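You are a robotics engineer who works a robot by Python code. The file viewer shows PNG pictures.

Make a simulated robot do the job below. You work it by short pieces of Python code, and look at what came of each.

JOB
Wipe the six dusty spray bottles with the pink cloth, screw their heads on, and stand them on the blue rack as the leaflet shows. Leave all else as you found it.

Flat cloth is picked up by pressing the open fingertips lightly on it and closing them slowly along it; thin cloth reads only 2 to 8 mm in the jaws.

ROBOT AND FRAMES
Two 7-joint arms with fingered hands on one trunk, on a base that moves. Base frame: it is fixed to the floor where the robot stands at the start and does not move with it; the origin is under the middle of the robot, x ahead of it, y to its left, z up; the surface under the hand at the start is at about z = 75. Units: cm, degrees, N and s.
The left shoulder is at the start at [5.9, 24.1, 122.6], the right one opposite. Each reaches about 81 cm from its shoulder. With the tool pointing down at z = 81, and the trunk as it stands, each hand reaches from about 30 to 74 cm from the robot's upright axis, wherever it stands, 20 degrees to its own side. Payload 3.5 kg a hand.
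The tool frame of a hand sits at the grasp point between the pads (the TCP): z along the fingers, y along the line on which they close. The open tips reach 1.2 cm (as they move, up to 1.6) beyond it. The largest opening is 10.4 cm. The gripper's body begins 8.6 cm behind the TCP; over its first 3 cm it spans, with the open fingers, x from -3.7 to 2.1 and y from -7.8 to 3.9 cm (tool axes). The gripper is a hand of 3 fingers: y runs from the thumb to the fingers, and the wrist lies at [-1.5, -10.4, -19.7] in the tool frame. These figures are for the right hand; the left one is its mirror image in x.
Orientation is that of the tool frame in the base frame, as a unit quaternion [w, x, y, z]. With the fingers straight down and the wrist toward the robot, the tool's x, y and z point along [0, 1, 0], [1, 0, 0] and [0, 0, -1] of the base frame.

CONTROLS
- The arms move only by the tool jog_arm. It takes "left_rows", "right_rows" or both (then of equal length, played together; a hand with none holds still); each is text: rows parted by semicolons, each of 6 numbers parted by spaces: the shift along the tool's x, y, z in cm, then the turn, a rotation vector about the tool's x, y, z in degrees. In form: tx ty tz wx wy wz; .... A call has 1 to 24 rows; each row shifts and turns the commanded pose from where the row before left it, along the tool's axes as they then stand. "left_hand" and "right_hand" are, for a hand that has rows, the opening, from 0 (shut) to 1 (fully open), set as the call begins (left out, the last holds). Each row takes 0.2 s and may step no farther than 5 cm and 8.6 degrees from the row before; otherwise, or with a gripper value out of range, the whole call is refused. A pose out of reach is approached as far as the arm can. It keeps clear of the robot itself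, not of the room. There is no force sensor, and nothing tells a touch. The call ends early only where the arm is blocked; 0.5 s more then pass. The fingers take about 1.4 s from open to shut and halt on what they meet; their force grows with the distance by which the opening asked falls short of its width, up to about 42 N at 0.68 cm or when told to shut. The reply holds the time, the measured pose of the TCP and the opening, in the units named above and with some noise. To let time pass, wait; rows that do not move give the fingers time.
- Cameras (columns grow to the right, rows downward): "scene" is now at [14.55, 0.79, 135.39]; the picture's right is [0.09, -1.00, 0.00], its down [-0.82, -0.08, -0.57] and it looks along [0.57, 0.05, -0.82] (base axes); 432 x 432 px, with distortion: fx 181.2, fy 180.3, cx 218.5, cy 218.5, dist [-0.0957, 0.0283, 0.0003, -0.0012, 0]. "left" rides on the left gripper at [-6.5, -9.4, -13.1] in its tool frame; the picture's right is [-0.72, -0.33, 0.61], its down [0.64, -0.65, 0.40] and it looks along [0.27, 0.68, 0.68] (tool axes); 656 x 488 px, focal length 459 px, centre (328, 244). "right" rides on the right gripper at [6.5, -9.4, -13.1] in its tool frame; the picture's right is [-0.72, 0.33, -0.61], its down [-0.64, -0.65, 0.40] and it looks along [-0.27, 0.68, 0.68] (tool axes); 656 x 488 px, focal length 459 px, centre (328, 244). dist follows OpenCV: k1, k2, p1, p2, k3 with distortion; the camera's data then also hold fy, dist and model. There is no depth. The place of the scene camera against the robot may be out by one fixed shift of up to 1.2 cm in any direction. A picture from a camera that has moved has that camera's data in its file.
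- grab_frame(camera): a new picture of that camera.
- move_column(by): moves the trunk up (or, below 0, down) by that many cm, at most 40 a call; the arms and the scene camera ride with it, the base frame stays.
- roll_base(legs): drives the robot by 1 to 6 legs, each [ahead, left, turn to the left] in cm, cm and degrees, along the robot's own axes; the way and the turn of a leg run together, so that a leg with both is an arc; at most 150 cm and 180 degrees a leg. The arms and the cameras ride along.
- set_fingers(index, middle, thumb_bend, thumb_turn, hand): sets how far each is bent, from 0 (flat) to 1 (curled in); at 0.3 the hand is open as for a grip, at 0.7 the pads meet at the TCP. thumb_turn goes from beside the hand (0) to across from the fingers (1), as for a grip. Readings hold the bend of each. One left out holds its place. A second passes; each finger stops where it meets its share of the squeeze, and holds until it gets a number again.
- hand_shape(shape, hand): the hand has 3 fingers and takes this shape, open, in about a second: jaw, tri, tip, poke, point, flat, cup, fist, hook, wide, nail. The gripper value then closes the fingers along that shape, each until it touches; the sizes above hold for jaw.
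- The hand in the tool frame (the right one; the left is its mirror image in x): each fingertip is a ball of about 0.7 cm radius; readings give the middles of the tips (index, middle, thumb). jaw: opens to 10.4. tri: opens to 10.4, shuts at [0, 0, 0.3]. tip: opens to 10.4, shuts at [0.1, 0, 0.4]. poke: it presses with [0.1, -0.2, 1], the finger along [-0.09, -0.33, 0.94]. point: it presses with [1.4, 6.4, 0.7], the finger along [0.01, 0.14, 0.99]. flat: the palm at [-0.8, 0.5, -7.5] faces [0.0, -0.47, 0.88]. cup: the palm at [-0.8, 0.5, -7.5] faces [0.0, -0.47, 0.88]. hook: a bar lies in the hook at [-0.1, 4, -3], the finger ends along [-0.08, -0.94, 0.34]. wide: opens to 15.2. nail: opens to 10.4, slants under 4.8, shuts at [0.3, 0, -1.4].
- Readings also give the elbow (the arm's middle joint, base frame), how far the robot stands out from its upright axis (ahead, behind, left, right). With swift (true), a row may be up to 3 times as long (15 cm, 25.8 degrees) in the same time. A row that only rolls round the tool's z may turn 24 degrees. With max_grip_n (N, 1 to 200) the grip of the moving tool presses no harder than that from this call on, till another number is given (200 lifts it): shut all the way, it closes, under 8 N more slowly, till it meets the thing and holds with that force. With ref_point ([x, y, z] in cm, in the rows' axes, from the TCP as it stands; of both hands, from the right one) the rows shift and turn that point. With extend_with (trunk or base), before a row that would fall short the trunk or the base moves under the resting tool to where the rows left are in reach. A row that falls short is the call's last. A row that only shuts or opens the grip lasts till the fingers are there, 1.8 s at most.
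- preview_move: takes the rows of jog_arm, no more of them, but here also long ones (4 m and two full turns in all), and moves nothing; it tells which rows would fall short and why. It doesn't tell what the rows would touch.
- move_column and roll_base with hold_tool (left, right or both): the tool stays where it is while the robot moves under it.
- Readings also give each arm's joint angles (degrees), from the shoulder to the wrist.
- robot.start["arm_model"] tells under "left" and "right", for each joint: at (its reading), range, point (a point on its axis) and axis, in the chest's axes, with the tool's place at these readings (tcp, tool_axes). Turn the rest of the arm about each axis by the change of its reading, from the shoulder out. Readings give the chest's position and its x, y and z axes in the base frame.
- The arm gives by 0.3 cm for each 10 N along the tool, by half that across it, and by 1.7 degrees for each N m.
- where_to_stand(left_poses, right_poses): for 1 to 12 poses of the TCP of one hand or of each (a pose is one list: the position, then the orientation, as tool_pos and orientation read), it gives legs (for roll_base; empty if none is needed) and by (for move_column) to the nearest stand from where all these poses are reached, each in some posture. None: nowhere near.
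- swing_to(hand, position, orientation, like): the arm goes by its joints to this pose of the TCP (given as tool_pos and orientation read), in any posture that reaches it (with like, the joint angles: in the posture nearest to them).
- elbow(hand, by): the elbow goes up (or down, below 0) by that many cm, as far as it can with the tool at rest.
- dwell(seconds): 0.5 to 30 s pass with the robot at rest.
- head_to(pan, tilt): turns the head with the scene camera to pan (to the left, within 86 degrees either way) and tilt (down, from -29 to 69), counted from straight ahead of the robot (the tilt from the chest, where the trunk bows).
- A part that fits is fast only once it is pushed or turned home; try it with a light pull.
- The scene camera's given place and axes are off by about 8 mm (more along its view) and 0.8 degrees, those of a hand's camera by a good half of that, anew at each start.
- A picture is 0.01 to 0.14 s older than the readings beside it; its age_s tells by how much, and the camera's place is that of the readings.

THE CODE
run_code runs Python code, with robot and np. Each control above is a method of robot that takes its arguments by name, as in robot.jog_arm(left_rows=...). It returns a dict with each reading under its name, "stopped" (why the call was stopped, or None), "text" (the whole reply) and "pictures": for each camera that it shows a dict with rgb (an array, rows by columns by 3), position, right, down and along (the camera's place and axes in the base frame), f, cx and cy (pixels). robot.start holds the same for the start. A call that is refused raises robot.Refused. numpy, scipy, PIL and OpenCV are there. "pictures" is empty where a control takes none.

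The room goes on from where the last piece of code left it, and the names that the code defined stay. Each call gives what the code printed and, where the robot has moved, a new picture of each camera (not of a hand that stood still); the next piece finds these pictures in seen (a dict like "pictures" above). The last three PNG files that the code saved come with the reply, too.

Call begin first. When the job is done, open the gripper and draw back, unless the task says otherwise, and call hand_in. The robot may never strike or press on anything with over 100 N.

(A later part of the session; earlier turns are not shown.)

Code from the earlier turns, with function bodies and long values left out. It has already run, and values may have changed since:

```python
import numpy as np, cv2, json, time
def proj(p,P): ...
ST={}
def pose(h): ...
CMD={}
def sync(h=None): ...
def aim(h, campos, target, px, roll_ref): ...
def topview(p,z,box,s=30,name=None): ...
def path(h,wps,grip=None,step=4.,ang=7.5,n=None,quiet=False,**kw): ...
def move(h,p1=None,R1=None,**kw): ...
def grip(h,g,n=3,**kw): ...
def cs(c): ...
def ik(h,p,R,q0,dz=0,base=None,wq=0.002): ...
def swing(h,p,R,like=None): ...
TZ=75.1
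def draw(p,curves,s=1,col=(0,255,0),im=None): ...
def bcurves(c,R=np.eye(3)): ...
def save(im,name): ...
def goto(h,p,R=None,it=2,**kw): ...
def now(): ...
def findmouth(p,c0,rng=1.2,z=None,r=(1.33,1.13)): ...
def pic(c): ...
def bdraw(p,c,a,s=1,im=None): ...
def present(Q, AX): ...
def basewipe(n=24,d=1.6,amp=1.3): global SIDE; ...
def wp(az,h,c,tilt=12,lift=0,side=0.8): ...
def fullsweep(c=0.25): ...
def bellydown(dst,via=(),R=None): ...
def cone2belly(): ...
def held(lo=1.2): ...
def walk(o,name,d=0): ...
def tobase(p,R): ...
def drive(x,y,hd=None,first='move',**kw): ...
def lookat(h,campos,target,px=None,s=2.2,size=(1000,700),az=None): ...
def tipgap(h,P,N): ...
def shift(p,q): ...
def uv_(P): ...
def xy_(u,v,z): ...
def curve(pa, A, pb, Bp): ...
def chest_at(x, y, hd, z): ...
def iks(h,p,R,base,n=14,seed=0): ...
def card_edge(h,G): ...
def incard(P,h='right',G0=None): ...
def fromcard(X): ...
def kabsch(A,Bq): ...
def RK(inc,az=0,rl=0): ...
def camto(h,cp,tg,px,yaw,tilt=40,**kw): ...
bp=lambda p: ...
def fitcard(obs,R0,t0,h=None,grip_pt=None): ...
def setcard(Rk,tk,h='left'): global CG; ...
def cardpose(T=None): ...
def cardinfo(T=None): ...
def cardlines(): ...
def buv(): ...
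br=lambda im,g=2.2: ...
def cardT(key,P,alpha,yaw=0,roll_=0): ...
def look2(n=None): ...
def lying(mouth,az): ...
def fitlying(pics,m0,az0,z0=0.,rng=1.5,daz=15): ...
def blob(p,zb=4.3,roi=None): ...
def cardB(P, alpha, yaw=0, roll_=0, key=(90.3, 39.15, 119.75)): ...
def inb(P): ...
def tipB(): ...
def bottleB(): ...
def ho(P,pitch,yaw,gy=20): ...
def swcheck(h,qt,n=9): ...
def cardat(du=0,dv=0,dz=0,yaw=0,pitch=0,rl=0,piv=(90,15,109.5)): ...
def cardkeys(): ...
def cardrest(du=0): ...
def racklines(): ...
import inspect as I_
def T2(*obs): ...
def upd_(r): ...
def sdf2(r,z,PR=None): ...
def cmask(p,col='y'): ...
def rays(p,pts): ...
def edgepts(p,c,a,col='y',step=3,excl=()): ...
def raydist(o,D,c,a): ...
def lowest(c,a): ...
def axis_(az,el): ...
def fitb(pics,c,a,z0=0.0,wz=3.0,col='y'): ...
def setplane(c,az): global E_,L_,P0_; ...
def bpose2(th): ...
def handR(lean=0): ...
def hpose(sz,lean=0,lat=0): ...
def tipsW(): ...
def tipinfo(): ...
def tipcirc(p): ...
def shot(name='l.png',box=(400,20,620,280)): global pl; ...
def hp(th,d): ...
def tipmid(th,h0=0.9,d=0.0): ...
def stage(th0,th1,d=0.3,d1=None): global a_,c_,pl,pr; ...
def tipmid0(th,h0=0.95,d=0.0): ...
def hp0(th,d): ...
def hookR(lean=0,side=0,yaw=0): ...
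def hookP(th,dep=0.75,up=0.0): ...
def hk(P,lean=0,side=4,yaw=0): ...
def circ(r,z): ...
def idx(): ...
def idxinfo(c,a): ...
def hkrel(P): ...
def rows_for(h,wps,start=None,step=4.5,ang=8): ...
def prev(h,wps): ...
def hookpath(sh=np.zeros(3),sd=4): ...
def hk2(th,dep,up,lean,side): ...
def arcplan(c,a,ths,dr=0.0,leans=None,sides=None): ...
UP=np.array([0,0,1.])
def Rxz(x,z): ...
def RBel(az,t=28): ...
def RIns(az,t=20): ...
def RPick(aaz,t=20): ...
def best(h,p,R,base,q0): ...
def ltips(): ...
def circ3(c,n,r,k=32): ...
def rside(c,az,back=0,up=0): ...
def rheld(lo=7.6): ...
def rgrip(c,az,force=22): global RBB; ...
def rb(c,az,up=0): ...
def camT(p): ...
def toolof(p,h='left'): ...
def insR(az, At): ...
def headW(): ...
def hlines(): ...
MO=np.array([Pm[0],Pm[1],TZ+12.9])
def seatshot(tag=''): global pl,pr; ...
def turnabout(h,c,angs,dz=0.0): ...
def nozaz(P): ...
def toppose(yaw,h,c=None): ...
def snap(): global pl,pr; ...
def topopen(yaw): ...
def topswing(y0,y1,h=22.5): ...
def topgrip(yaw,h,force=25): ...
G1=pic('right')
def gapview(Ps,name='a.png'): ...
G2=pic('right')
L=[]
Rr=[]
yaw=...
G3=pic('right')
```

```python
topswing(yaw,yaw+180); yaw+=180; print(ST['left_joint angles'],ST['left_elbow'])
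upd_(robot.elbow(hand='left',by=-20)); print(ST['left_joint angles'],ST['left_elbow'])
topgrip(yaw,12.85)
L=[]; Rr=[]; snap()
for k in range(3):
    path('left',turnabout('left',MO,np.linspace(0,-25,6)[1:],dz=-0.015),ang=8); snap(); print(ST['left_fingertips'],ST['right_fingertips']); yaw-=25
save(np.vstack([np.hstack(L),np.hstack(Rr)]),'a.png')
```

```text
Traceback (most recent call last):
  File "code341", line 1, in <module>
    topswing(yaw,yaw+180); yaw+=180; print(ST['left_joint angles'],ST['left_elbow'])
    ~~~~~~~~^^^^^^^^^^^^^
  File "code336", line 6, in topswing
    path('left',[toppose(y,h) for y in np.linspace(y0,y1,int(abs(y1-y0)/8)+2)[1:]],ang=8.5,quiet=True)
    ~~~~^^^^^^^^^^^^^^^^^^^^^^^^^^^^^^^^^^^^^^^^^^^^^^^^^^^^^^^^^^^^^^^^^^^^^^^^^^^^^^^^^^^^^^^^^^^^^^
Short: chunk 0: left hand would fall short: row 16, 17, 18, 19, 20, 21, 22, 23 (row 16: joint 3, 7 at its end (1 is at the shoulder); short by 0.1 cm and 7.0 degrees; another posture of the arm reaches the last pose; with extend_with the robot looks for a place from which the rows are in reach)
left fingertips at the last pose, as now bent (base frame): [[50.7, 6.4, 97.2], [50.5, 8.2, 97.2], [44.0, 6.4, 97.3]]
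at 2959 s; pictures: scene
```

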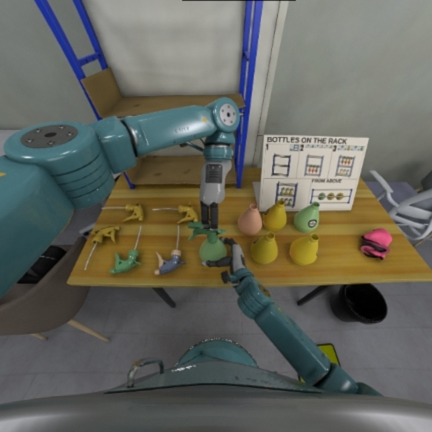

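```python
move('left',*toppose(yaw+60,31),step=3,ang=8)
p,R=toppose(yaw+180,30); qt,e,mm=ik('left',p,R,np.array([45,15,-35,115,25,-100,55.])); print(qt.round(0),e,mm); swcheck('left',qt); print(inb(MO))
```

```text
left at [ 47.29   7.14 106.14] err [ 0.18 -0.08  0.04] 0.1 deg gap 5.12 q [104.5, 20.6, -90.5, 80.2, -50.6, 76.1, 115.1]
[113.  18. -97. 116.  66. -86.  99.] 0.0008418320298380119 27.833712932319344
0.0 [ 46.   1. 106.] | 0.12 [ 44.  -7. 111.] | 0.25 [ 43. -13. 117.] | 0.38 [ 45. -16. 121.] | 0.5 [ 48. -17. 122.] | 0.62 [ 51. -16. 120.] | 0.75 [ 52. -12. 115.] | 0.88 [ 50.  -7. 110.] | 1.0 [ 46.   1. 105.] | 
[45.54  1.25 88.  ]
at 2961 s; pictures: scene, left
```

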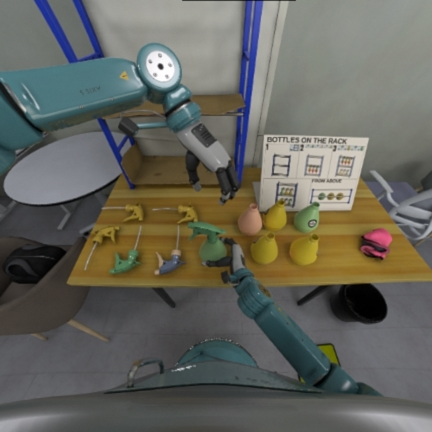

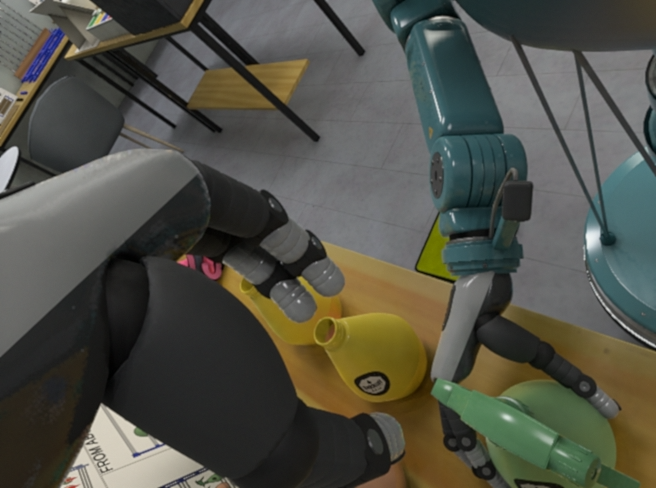

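```python
print(now())
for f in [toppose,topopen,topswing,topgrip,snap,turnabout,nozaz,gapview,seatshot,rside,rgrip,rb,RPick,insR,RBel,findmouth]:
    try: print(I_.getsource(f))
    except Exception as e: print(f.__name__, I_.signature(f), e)
print(yaw, MO, RBB)
```

```text
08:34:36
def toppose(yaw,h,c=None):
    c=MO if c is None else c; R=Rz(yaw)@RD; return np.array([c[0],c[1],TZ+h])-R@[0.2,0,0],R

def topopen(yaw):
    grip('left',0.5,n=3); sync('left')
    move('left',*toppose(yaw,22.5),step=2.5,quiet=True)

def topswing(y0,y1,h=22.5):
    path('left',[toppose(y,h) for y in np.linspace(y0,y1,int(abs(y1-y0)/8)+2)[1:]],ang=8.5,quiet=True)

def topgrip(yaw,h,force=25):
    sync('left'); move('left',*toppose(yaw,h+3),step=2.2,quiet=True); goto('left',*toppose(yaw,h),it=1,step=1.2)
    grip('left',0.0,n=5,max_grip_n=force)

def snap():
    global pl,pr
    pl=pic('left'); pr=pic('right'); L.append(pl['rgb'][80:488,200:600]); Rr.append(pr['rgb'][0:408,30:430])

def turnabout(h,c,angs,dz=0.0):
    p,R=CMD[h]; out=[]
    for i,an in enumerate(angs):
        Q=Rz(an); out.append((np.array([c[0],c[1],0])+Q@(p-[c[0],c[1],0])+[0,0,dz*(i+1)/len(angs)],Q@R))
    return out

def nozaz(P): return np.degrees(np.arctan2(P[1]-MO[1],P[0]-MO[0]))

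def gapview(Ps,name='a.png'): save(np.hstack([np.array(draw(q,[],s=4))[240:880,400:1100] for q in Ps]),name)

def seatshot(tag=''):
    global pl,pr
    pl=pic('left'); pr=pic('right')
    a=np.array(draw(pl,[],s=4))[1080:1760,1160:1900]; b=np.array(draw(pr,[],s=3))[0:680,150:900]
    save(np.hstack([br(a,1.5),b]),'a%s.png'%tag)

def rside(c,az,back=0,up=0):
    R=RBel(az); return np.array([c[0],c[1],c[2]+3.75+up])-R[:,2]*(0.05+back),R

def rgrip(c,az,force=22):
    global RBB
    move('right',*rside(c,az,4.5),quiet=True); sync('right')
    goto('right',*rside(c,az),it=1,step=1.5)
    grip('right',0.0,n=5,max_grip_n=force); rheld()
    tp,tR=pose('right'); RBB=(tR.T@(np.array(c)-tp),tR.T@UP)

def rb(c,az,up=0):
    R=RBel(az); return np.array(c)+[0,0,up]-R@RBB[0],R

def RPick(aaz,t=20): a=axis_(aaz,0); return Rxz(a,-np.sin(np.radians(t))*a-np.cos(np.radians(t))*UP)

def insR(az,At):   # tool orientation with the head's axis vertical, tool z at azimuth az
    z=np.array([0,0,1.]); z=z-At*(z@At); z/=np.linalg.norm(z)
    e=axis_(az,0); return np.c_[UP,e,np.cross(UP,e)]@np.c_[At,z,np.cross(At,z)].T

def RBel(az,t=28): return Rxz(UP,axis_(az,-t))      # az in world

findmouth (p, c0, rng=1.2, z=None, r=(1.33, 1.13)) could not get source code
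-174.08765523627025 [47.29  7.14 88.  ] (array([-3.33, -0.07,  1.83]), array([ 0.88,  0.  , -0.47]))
at 2961 s; pictures: none, as the robot has not moved
```

```python
print(pose('left'), ST.get('left_joints') if isinstance(ST,dict) else None)
print([k for k in ST.keys()])
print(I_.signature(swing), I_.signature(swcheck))
```

```text
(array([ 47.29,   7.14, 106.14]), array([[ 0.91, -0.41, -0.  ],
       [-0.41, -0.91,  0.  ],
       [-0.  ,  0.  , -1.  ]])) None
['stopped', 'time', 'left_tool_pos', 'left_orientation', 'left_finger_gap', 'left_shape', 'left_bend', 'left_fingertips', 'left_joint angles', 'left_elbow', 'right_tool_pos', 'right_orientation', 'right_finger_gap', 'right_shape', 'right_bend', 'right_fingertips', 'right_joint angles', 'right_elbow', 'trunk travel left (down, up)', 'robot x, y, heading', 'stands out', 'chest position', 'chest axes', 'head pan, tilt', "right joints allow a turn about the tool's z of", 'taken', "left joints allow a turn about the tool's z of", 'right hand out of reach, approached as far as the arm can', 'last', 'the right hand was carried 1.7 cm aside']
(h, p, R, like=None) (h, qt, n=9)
at 2961 s; pictures: none, as the robot has not moved
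```

```python
r=swing('left',*toppose(yaw+180,30),like=[113,18,-97,116,66,-86,99])
yaw+=180
print(yaw,pose('left'),ST['left_joint angles'],ST["left joints allow a turn about the tool's z of"], ST['left_elbow'])
```

```text
left swung to [ 47.28   6.95 105.12] (array([-0.03,  0.01,  0.02]), np.float64(0.17827777961403643)) [113.9, 18.1, -97.4, 116.1, 66.4, -85.6, 98.9]
5.912344763729749 (array([ 47.28,   6.95, 105.12]), array([[-0.1 ,  0.99,  0.  ],
       [ 0.99,  0.1 , -0.  ],
       [-0.  , -0.  , -1.  ]])) [113.9, 18.1, -97.4, 116.1, 66.4, -85.6, 98.9] [300.0, -60.0] [33.32, 35.06, 128.56]
at 2965 s; pictures: scene, left
```

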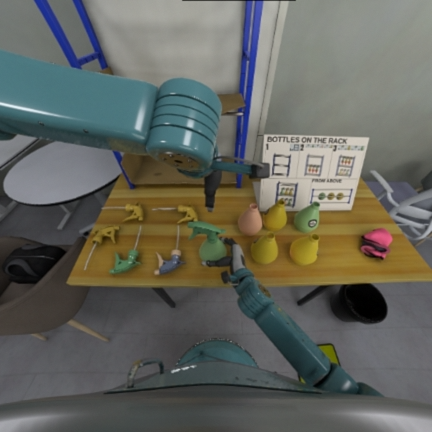

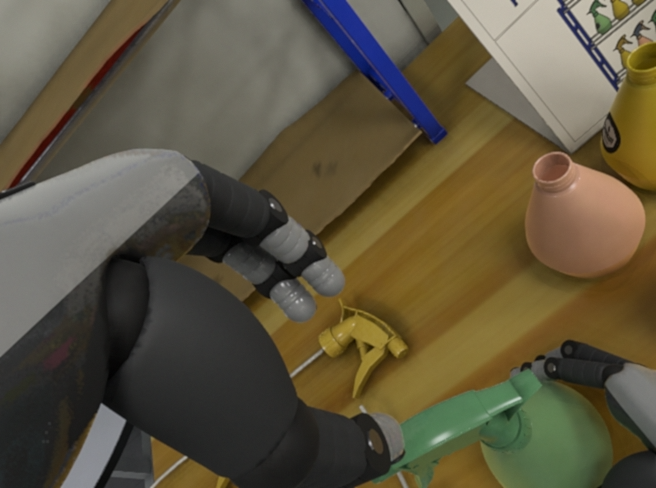

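```python
move('left',*toppose(yaw,22.5),step=2.5,quiet=True)
topgrip(yaw,12.85)
print(ST['left_finger_gap'],pose('left')[0])
L=[];Rr=[]
snap()
for i in range(3):
    path('left',turnabout('left',MO,[-8,-16,-24],dz=-0.02),ang=8.5,quiet=True); snap()
    p,R=pose('left'); print(p, np.degrees(np.arctan2(R[1,1],R[0,1])), ST['left_finger_gap'], ST['right_finger_gap'])
save(np.vstack([np.hstack(L),np.hstack(Rr)]),'a.png')
```

```text
left goto [47.21  6.83 87.79] err [-0.1  -0.11 -0.16] 0.4 q [95.4, 13.9, -113.0, 111.3, 41.8, -78.0, 109.5]
left gap 2.26 tips [[-0.59, 1.9, 0.44], [1.13, 2.0, 0.41], [-0.05, -1.89, 0.3]] bend [0.61, 0.61, 0.61, 1.0]
2.26 [47.22  6.82 87.8 ]
[47.15  6.83 87.77] -18.391299383905114 2.2 8.64
[47.05  6.83 87.82] -41.84215479790686 2.2 8.6
[46.99  6.92 87.82] -65.40279307966124 2.23 8.58
at 2976 s; pictures: scene, left, a.png
```

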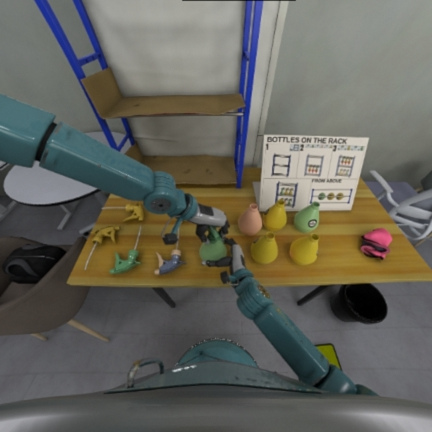

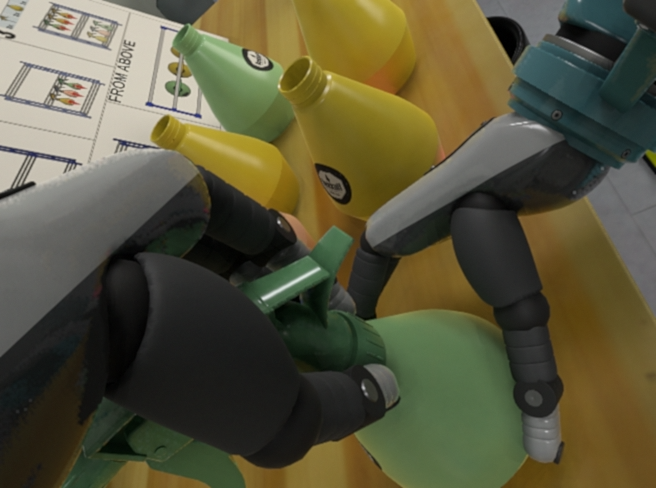

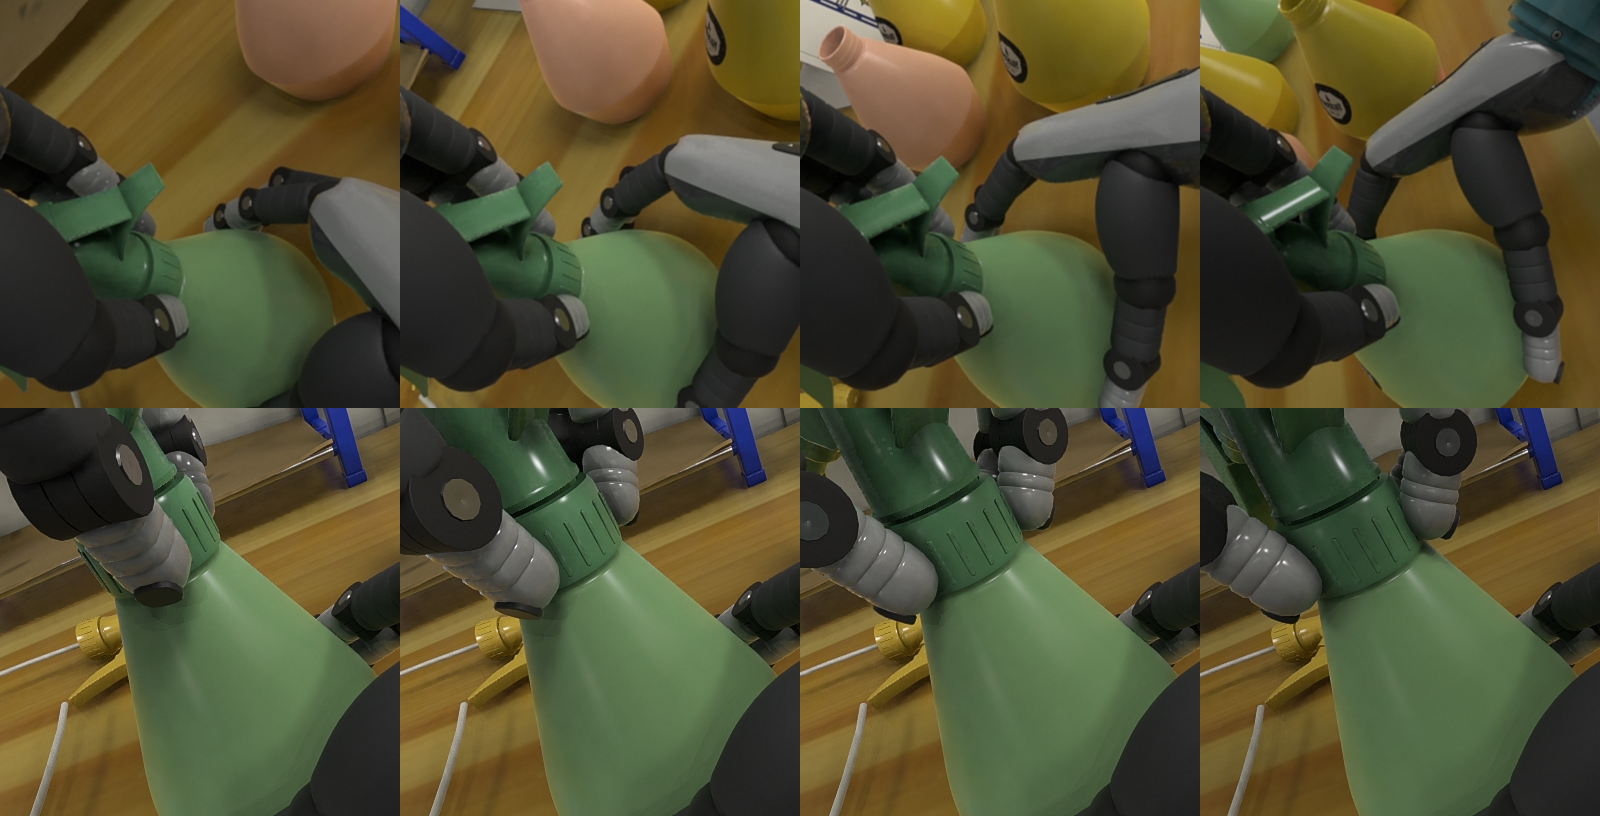

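```python
L=L[-1:];Rr=Rr[-1:]
for i in range(3):
    path('left',turnabout('left',MO,[-5,-10],dz=0),ang=8.5,quiet=True); snap()
    p,R=pose('left'); print(p, np.degrees(np.arctan2(R[1,1],R[0,1])), ST['left_finger_gap'], ST['right_finger_gap'], pose('right')[0])
save(np.vstack([np.hstack(L),np.hstack(Rr)]),'a.png')
```

```text
[46.98  7.01 87.84] -75.40866253313757 2.25 8.7 [47.54  7.01 78.99]
[46.98  6.97 87.85] -85.07055909879371 2.29 8.65 [47.55  7.   79.02]
[46.84  6.83 87.75] -95.7298190900179 2.23 8.68 [47.63  7.08 79.01]
at 2979 s; pictures: scene, left, a.png
```

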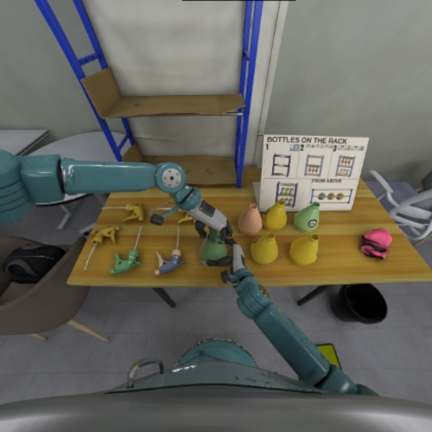

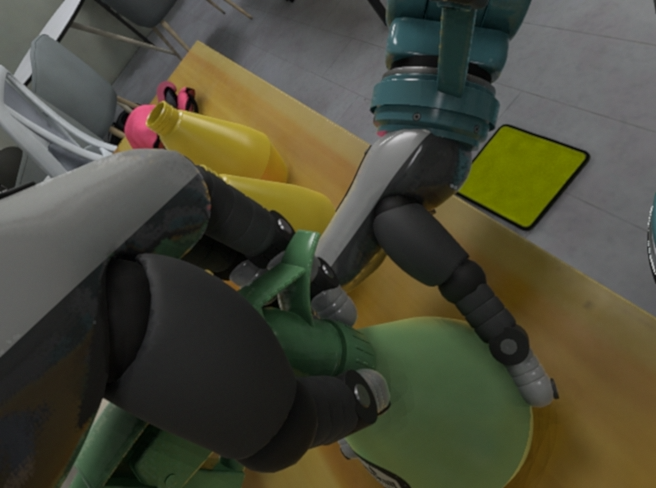

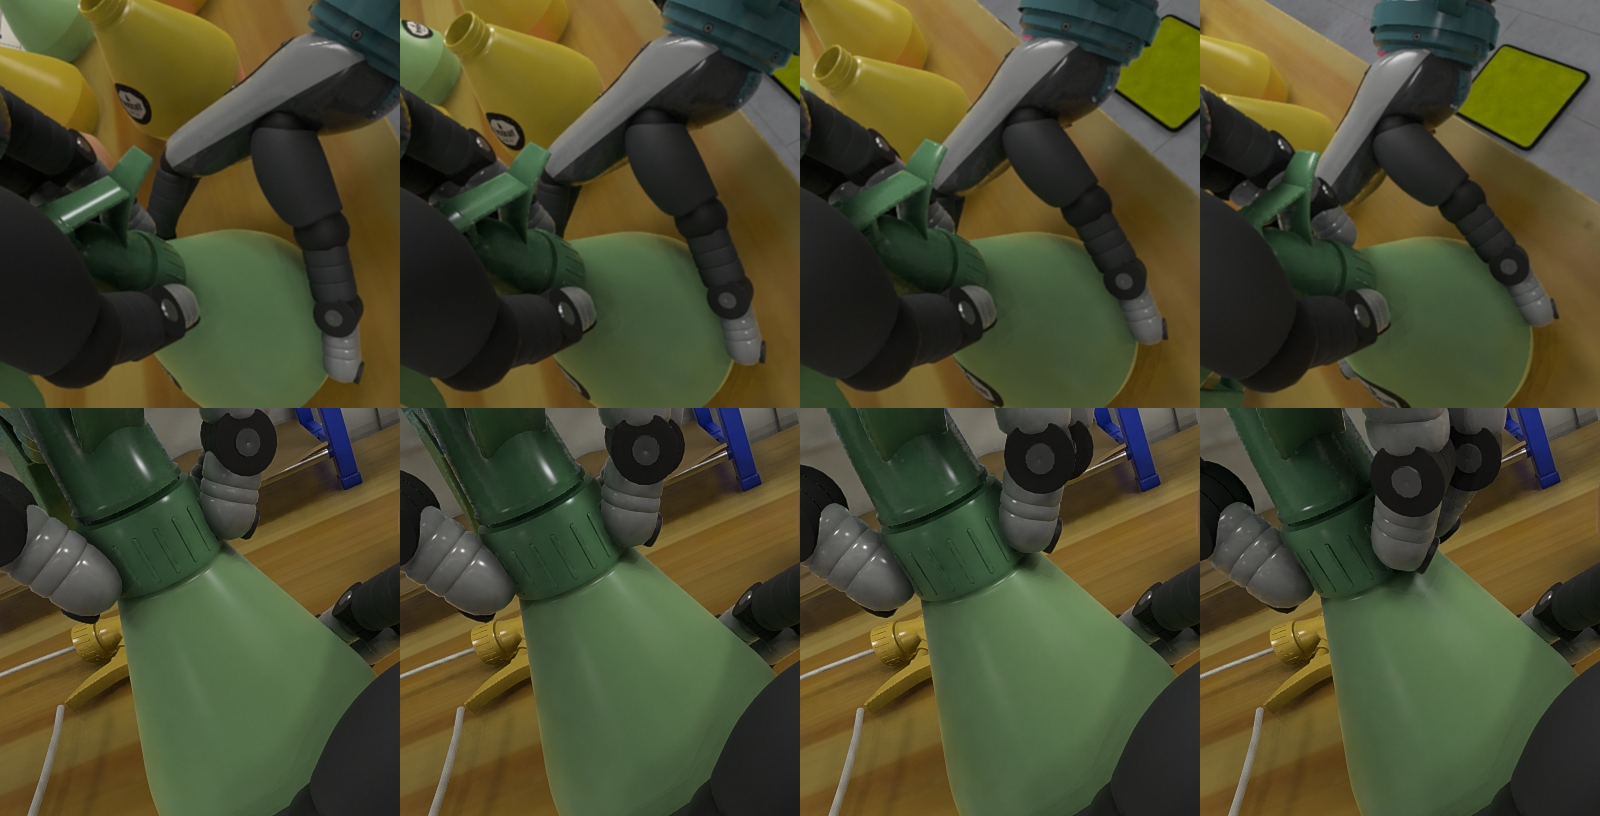

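```python
p,R=pose('left'); yaw=np.degrees(np.arctan2(R[1,1],R[0,1]))
grip('left',0.5,n=3); sync('left')
topswing(yaw,-56,h=12.85)
p0=pic('right'); pl0=pic('left')
print(ST['left_joint angles'])
save(np.hstack([p0['rgb'],pl0['rgb']]),'a.png')
```

```text
left gap 5.17 tips [[-0.51, 3.22, 0.34], [1.06, 3.34, 0.41], [0.08, -3.43, 0.32]] bend [0.5, 0.5, 0.5, 1.0]
[105.7, 23.1, -125.5, 106.0, 62.4, -23.7, 38.9]
at 2984 s; pictures: scene, left, a.png
```

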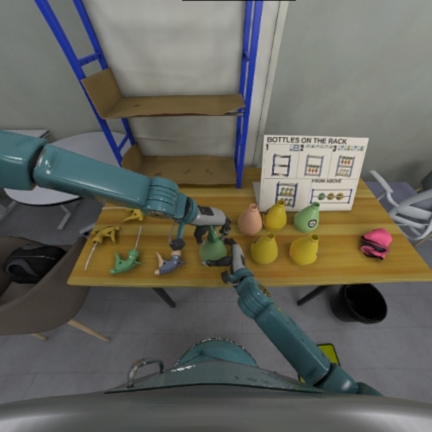

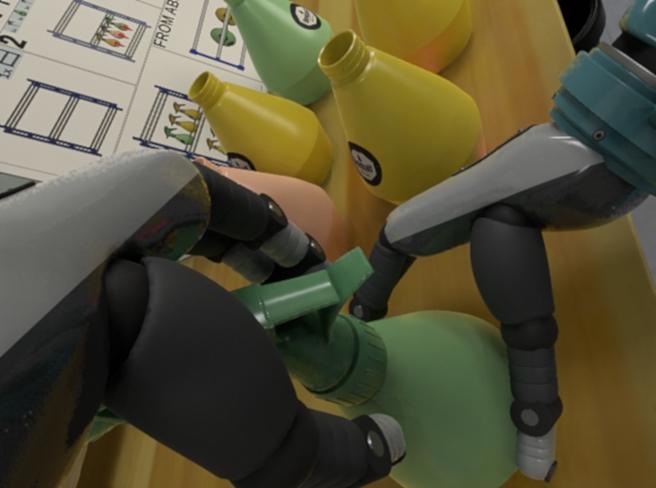

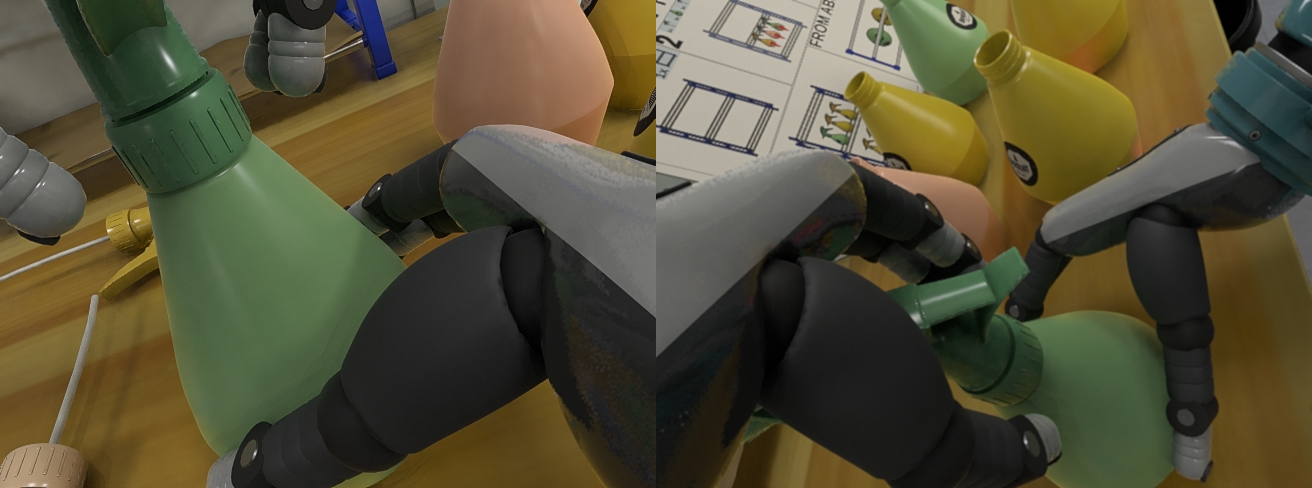

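```python
yaw=-56
goto('left',*toppose(yaw,12.9),it=1,step=1.2)
grip('left',0.0,n=5,max_grip_n=40)
path('left',turnabout('left',MO,[-4,-8,-12,-16,-20],dz=0),ang=8.5,quiet=True)
p,R=pose('left'); print(p, np.degrees(np.arctan2(R[1,1],R[0,1])), ST['left_finger_gap'], ST['right_finger_gap'], pose('right')[0])
grip('left',0.5,n=3); sync('left')
topswing(-76,-56,h=12.85)
p1=pic('right'); pl1=pic('left')
save(np.vstack([np.hstack([p0['rgb'],pl0['rgb']]),np.hstack([p1['rgb'],pl1['rgb']])]),'a.png')
```

```text
left goto [47.25  7.22 87.84] err [ 0.13  0.2  -0.16] 0.2 q [105.5, 23.1, -125.6, 105.5, 62.6, -23.3, 38.4]
left gap 2.0 tips [[-0.69, 1.72, 0.45], [0.98, 1.76, 0.28], [-0.03, -2.12, 0.28]] bend [0.62, 0.62, 0.59, 1.0]
[47.22  7.23 87.8 ] -75.52260429120585 1.86 8.73 [47.5   7.17 79.01]
left gap 5.28 tips [[-0.63, 3.25, 0.39], [1.08, 3.33, 0.28], [0.01, -3.51, 0.29]] bend [0.5, 0.5, 0.5, 1.0]
at 2994 s; pictures: scene, a.png
```

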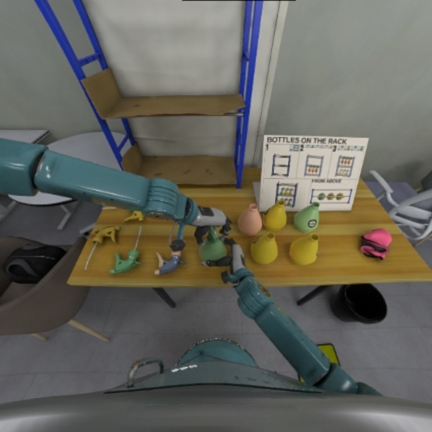

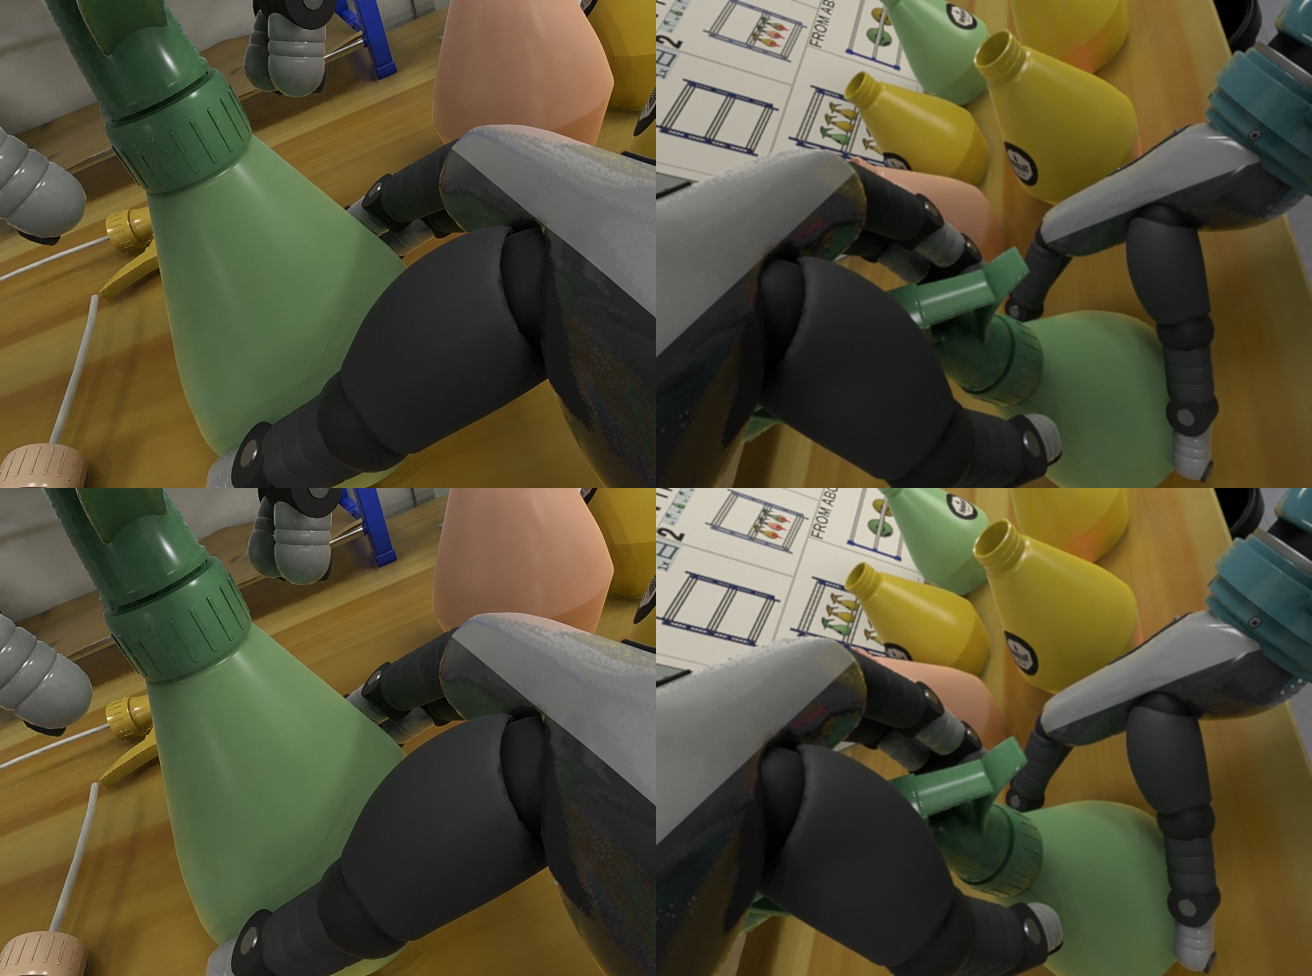

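```python
yaw=-56
goto('left',*toppose(yaw,12.9),it=1,step=1.2)
grip('left',0.0,n=5,max_grip_n=22)
grip('right',1.0,n=4)
sync('right')
pA=pic('right')
p,R=CMD['left']
move('left',p+[0,0,1.0],R,step=0.5,quiet=True)
pB=pic('right')
path('left',turnabout('left',MO,np.linspace(0,-81,11)[1:]),ang=8.5,quiet=True)
pC=pic('right')
print(pose('left')[0],ST['left_joint angles'])
save(np.hstack([pA['rgb'],pB['rgb'],pC['rgb']]),'a.png')
```

```text
left goto [47.15  7.02 87.95] err [ 0.03 -0.   -0.05] 0.3 q [102.9, 24.5, -122.3, 105.9, 61.9, -26.1, 36.5]
left gap 2.18 tips [[-0.73, 1.57, 0.33], [1.08, 1.86, 0.38], [0.04, -2.2, 0.32]] bend [0.63, 0.62, 0.59, 1.0]
right gap 9.52 tips [[0.62, 5.78, 0.29], [-1.11, 5.82, 0.44], [-0.04, -6.04, 0.22]] bend [0.31, 0.31, 0.34, 0.97]
[47.07  7.28 88.93] [88.9, 10.0, -99.7, 63.0, 125.6, -79.2, -98.8]
at 3009 s; pictures: scene, right, left, a.png
```

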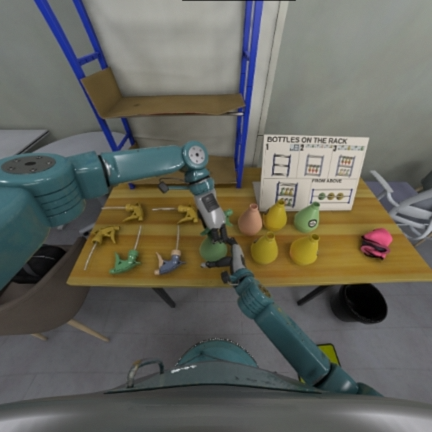

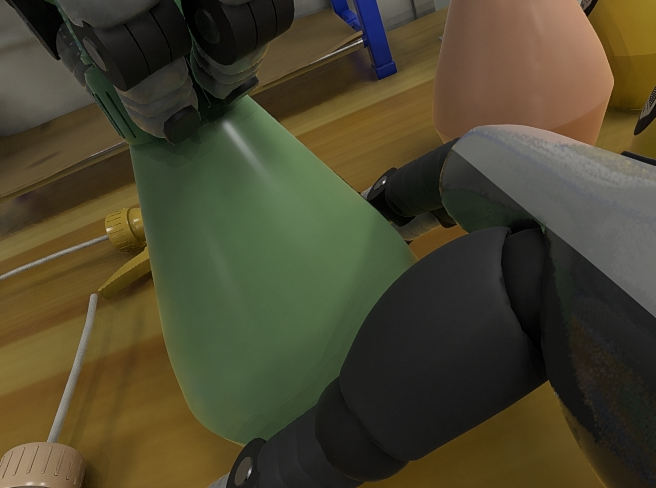

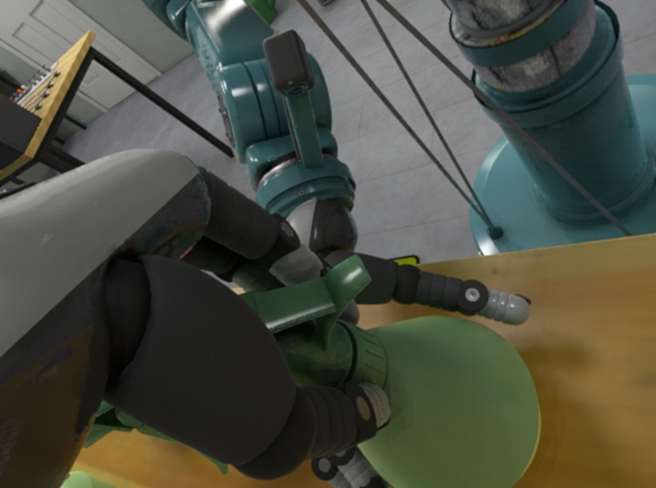

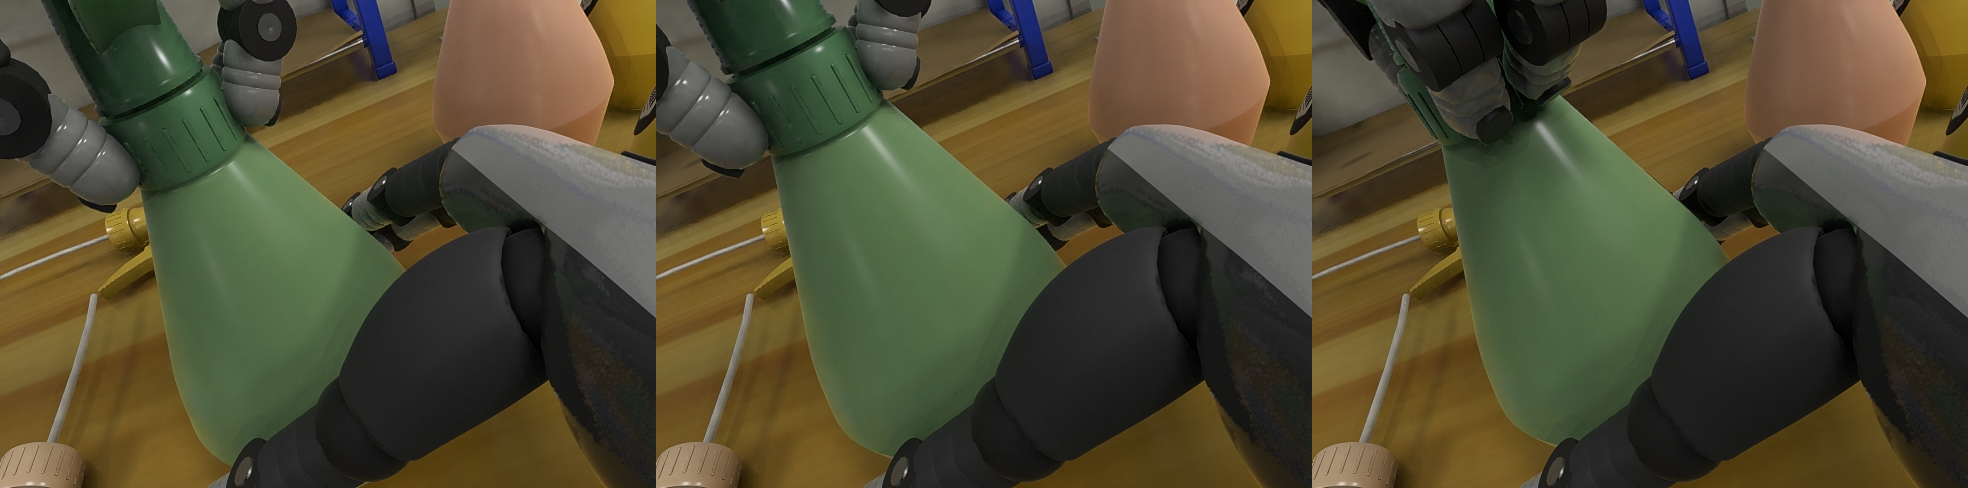

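```python
p,R=CMD['left']
move('left',p-[0,0,1.0],R,step=0.4,quiet=True)
grip('left',0.5,n=3); sync('left')
grip('right',0.0,n=4,max_grip_n=22); rheld()
yaw=-137
move('left',*toppose(yaw,31),step=2.5,quiet=True)
print(ST['left_joint angles'])
pr=pic('right'); pl=pic('left')
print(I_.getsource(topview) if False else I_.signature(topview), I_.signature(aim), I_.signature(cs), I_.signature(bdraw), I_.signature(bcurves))
```

```text
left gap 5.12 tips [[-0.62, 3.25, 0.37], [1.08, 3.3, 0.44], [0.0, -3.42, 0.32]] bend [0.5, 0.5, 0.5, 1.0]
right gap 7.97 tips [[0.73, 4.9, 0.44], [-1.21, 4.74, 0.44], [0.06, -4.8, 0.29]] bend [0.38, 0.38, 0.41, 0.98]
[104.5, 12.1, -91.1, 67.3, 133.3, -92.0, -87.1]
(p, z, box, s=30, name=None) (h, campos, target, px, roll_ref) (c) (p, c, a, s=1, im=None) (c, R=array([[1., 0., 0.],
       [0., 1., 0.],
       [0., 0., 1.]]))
at 3019 s; pictures: scene, right, left
```

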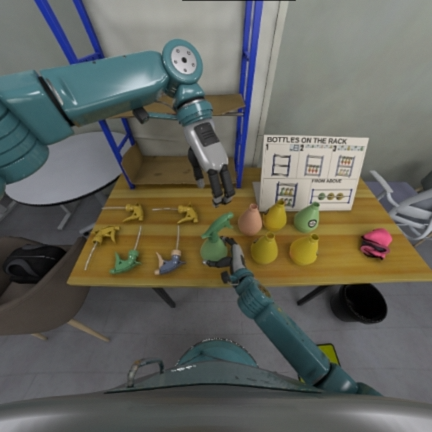

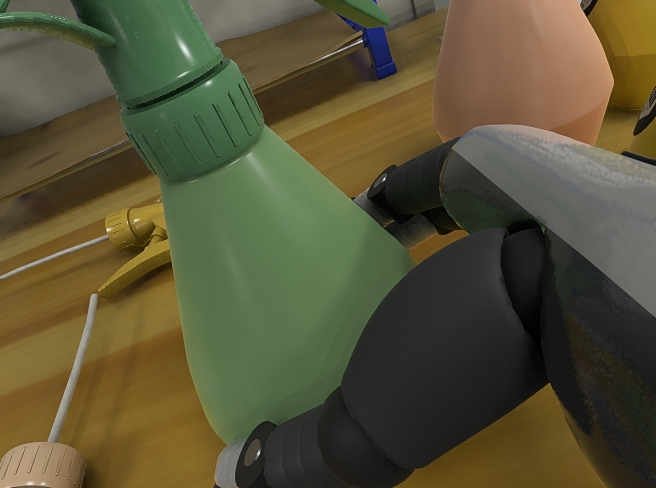

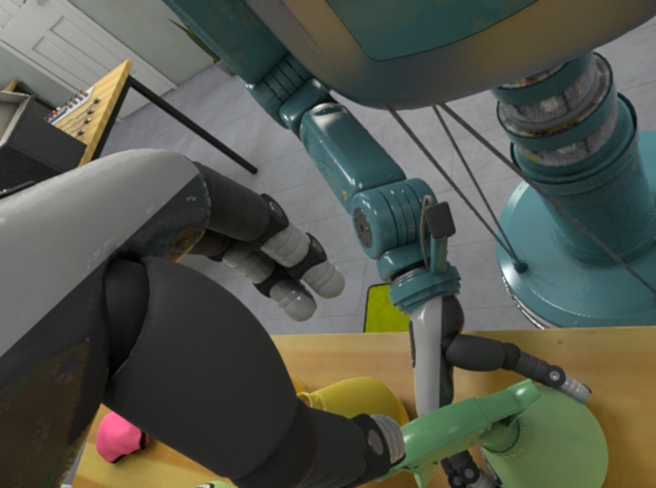

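```python
tp,tR=pose('right'); c=tp+tR@RBB[0]; print(tp,c)
c1=np.array([MO[0],MO[1],TZ])
a=np.array(bdraw(pr,c,UP,s=1.5)); b=np.array(bdraw(pl,c,UP,s=1.5))
save(np.hstack([a,b]),'a.png')
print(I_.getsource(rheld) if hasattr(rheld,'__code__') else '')
```

```text
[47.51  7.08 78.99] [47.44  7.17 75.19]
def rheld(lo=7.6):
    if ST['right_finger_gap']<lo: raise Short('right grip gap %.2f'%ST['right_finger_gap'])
at 3019 s; pictures: a.png
```

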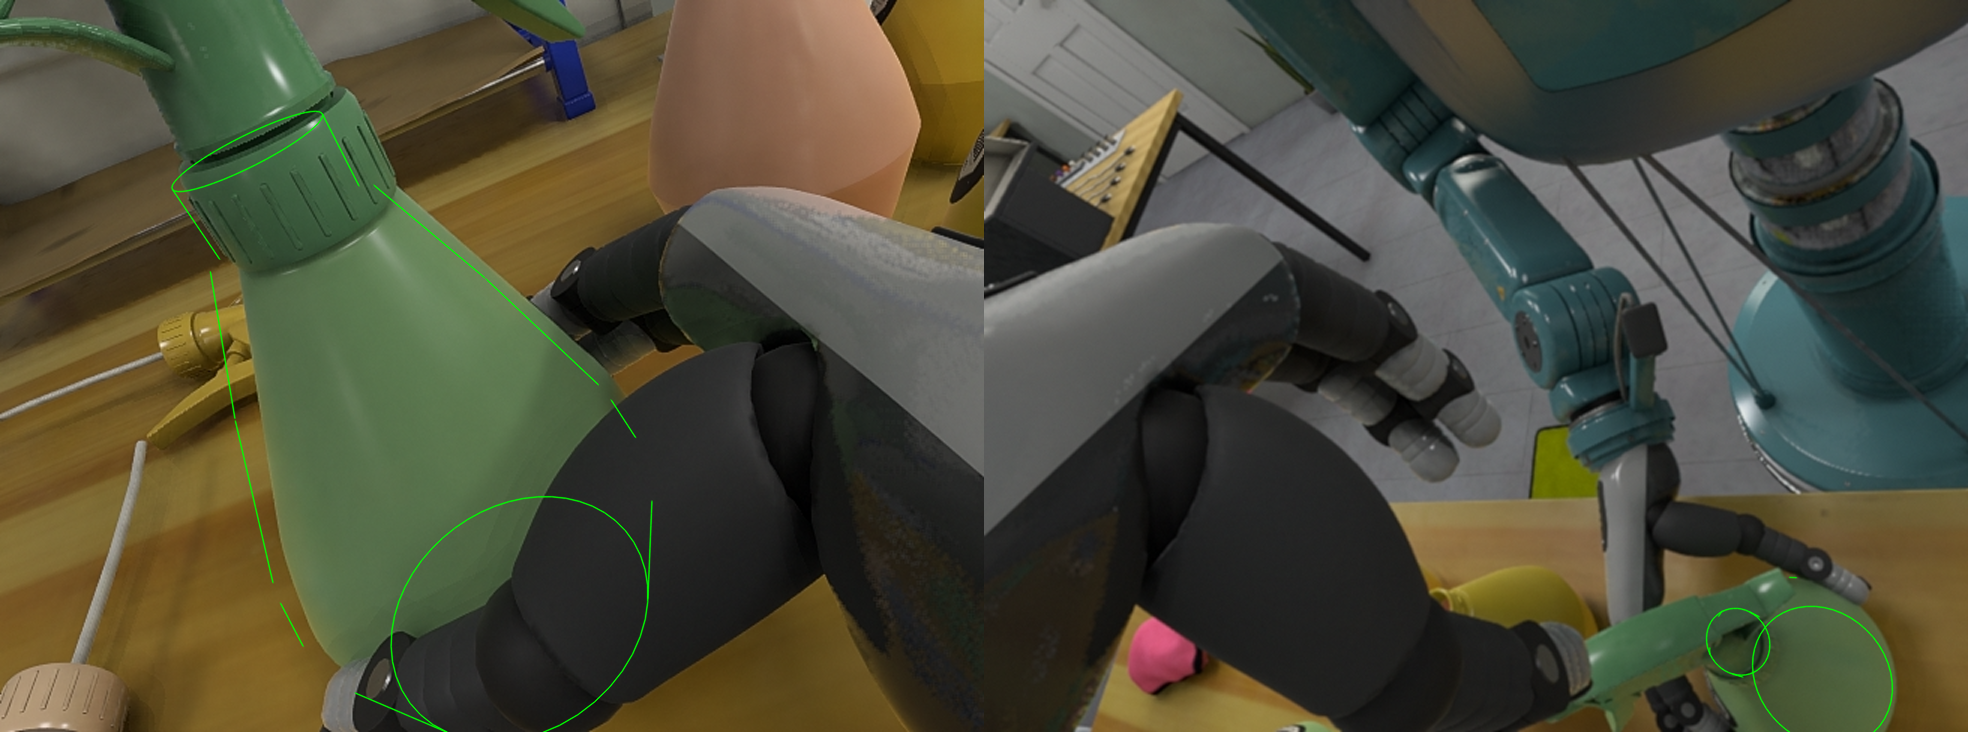

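```python
import cv2
from scipy import ndimage as ndi
PROF=[(3.65,4.45),(5.5,3.77),(7.5,3.03),(9.5,2.3),(11.0,1.75)]
def silpts(p,c,capped=True):
    cam=np.array(p['position']); out=[]
    segs=[((4.3,4.21),(11.0,1.745),14)]
    if capped: segs.append(((11.7,1.57),(12.9,1.57),5))
    else: segs.append(((11.6,1.33),(12.8,1.33),4))
    for (h0,r0),(h1,r1),n in segs:
        k=(r1-r0)/(h1-h0); d=cam-np.array(c); D=np.hypot(d[0],d[1]); az=np.arctan2(d[1],d[0])
        # normal (cos,sin,-k): n.(cam-P)=0
        cs_=(r0+k*(d[2]-h0))/D
        if abs(cs_)>=1: continue
        for sg in (1,-1):
            th=az+sg*np.arccos(cs_); e=np.array([np.cos(th),np.sin(th),0])
            out.append([np.array(c)+e*(r0+k*(h-h0))+[0,0,h] for h in np.linspace(h0,h1,n)])
    return out
def silscore(p,G,c,capped=True):
    s=[]
    for seg in silpts(p,c,capped):
        uv=np.array([proj(p,P)[:2] for P in seg]); t=uv[-1]-uv[0]; t/=np.linalg.norm(t); n=np.array([-t[1],t[0]])
        ok=(uv[:,0]>3)&(uv[:,0]<652)&(uv[:,1]>3)&(uv[:,1]<484)
        a=np.stack([ndi.map_coordinates(G[...,k],(uv+1.2*n)[:,::-1].T,order=1)-ndi.map_coordinates(G[...,k],(uv-1.2*n)[:,::-1].T,order=1) for k in range(3)],1)
        s+=list(np.minimum(np.linalg.norm(a,axis=1),18)*ok)
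    return np.mean(s)
def findsil(p,c0,rng=1.0,capped=True):
    G=cv2.GaussianBlur(cv2.cvtColor(p['rgb'],cv2.COLOR_RGB2LAB).astype(np.float32),(0,0),0.8)
    best=(-1,None)
    for st,r_ in ((0.1,rng),(0.025,0.1)):
        cc=np.array(c0,float) if best[1] is None else best[1]
        for dx in np.arange(-r_,r_+1e-6,st):
            for dy in np.arange(-r_,r_+1e-6,st):
                c=cc+[dx,dy,0]; s=silscore(p,G,c,capped)
                if s>best[0]: best=(s,c)
    return best[1],best[0]
import time
t=time.time(); cN,s=findsil(pr,[c[0],c[1],TZ]); print(cN,s,time.time()-t)
cO,s=findsil(p1,[c[0],c[1],TZ]); print(cO,s)
a=np.array(draw(pr,[np.array(x) for x in silpts(pr,cN)],s=1.5)); b=np.array(draw(p1,[np.array(x) for x in silpts(p1,cO)],s=1.5))
save(np.hstack([a,b]),'a.png')
```

```text
[47.84  6.87 75.1 ] 8.554724 0.9606013298034668
[47.81  7.44 75.1 ] 8.918697
at 3019 s; pictures: a.png
```

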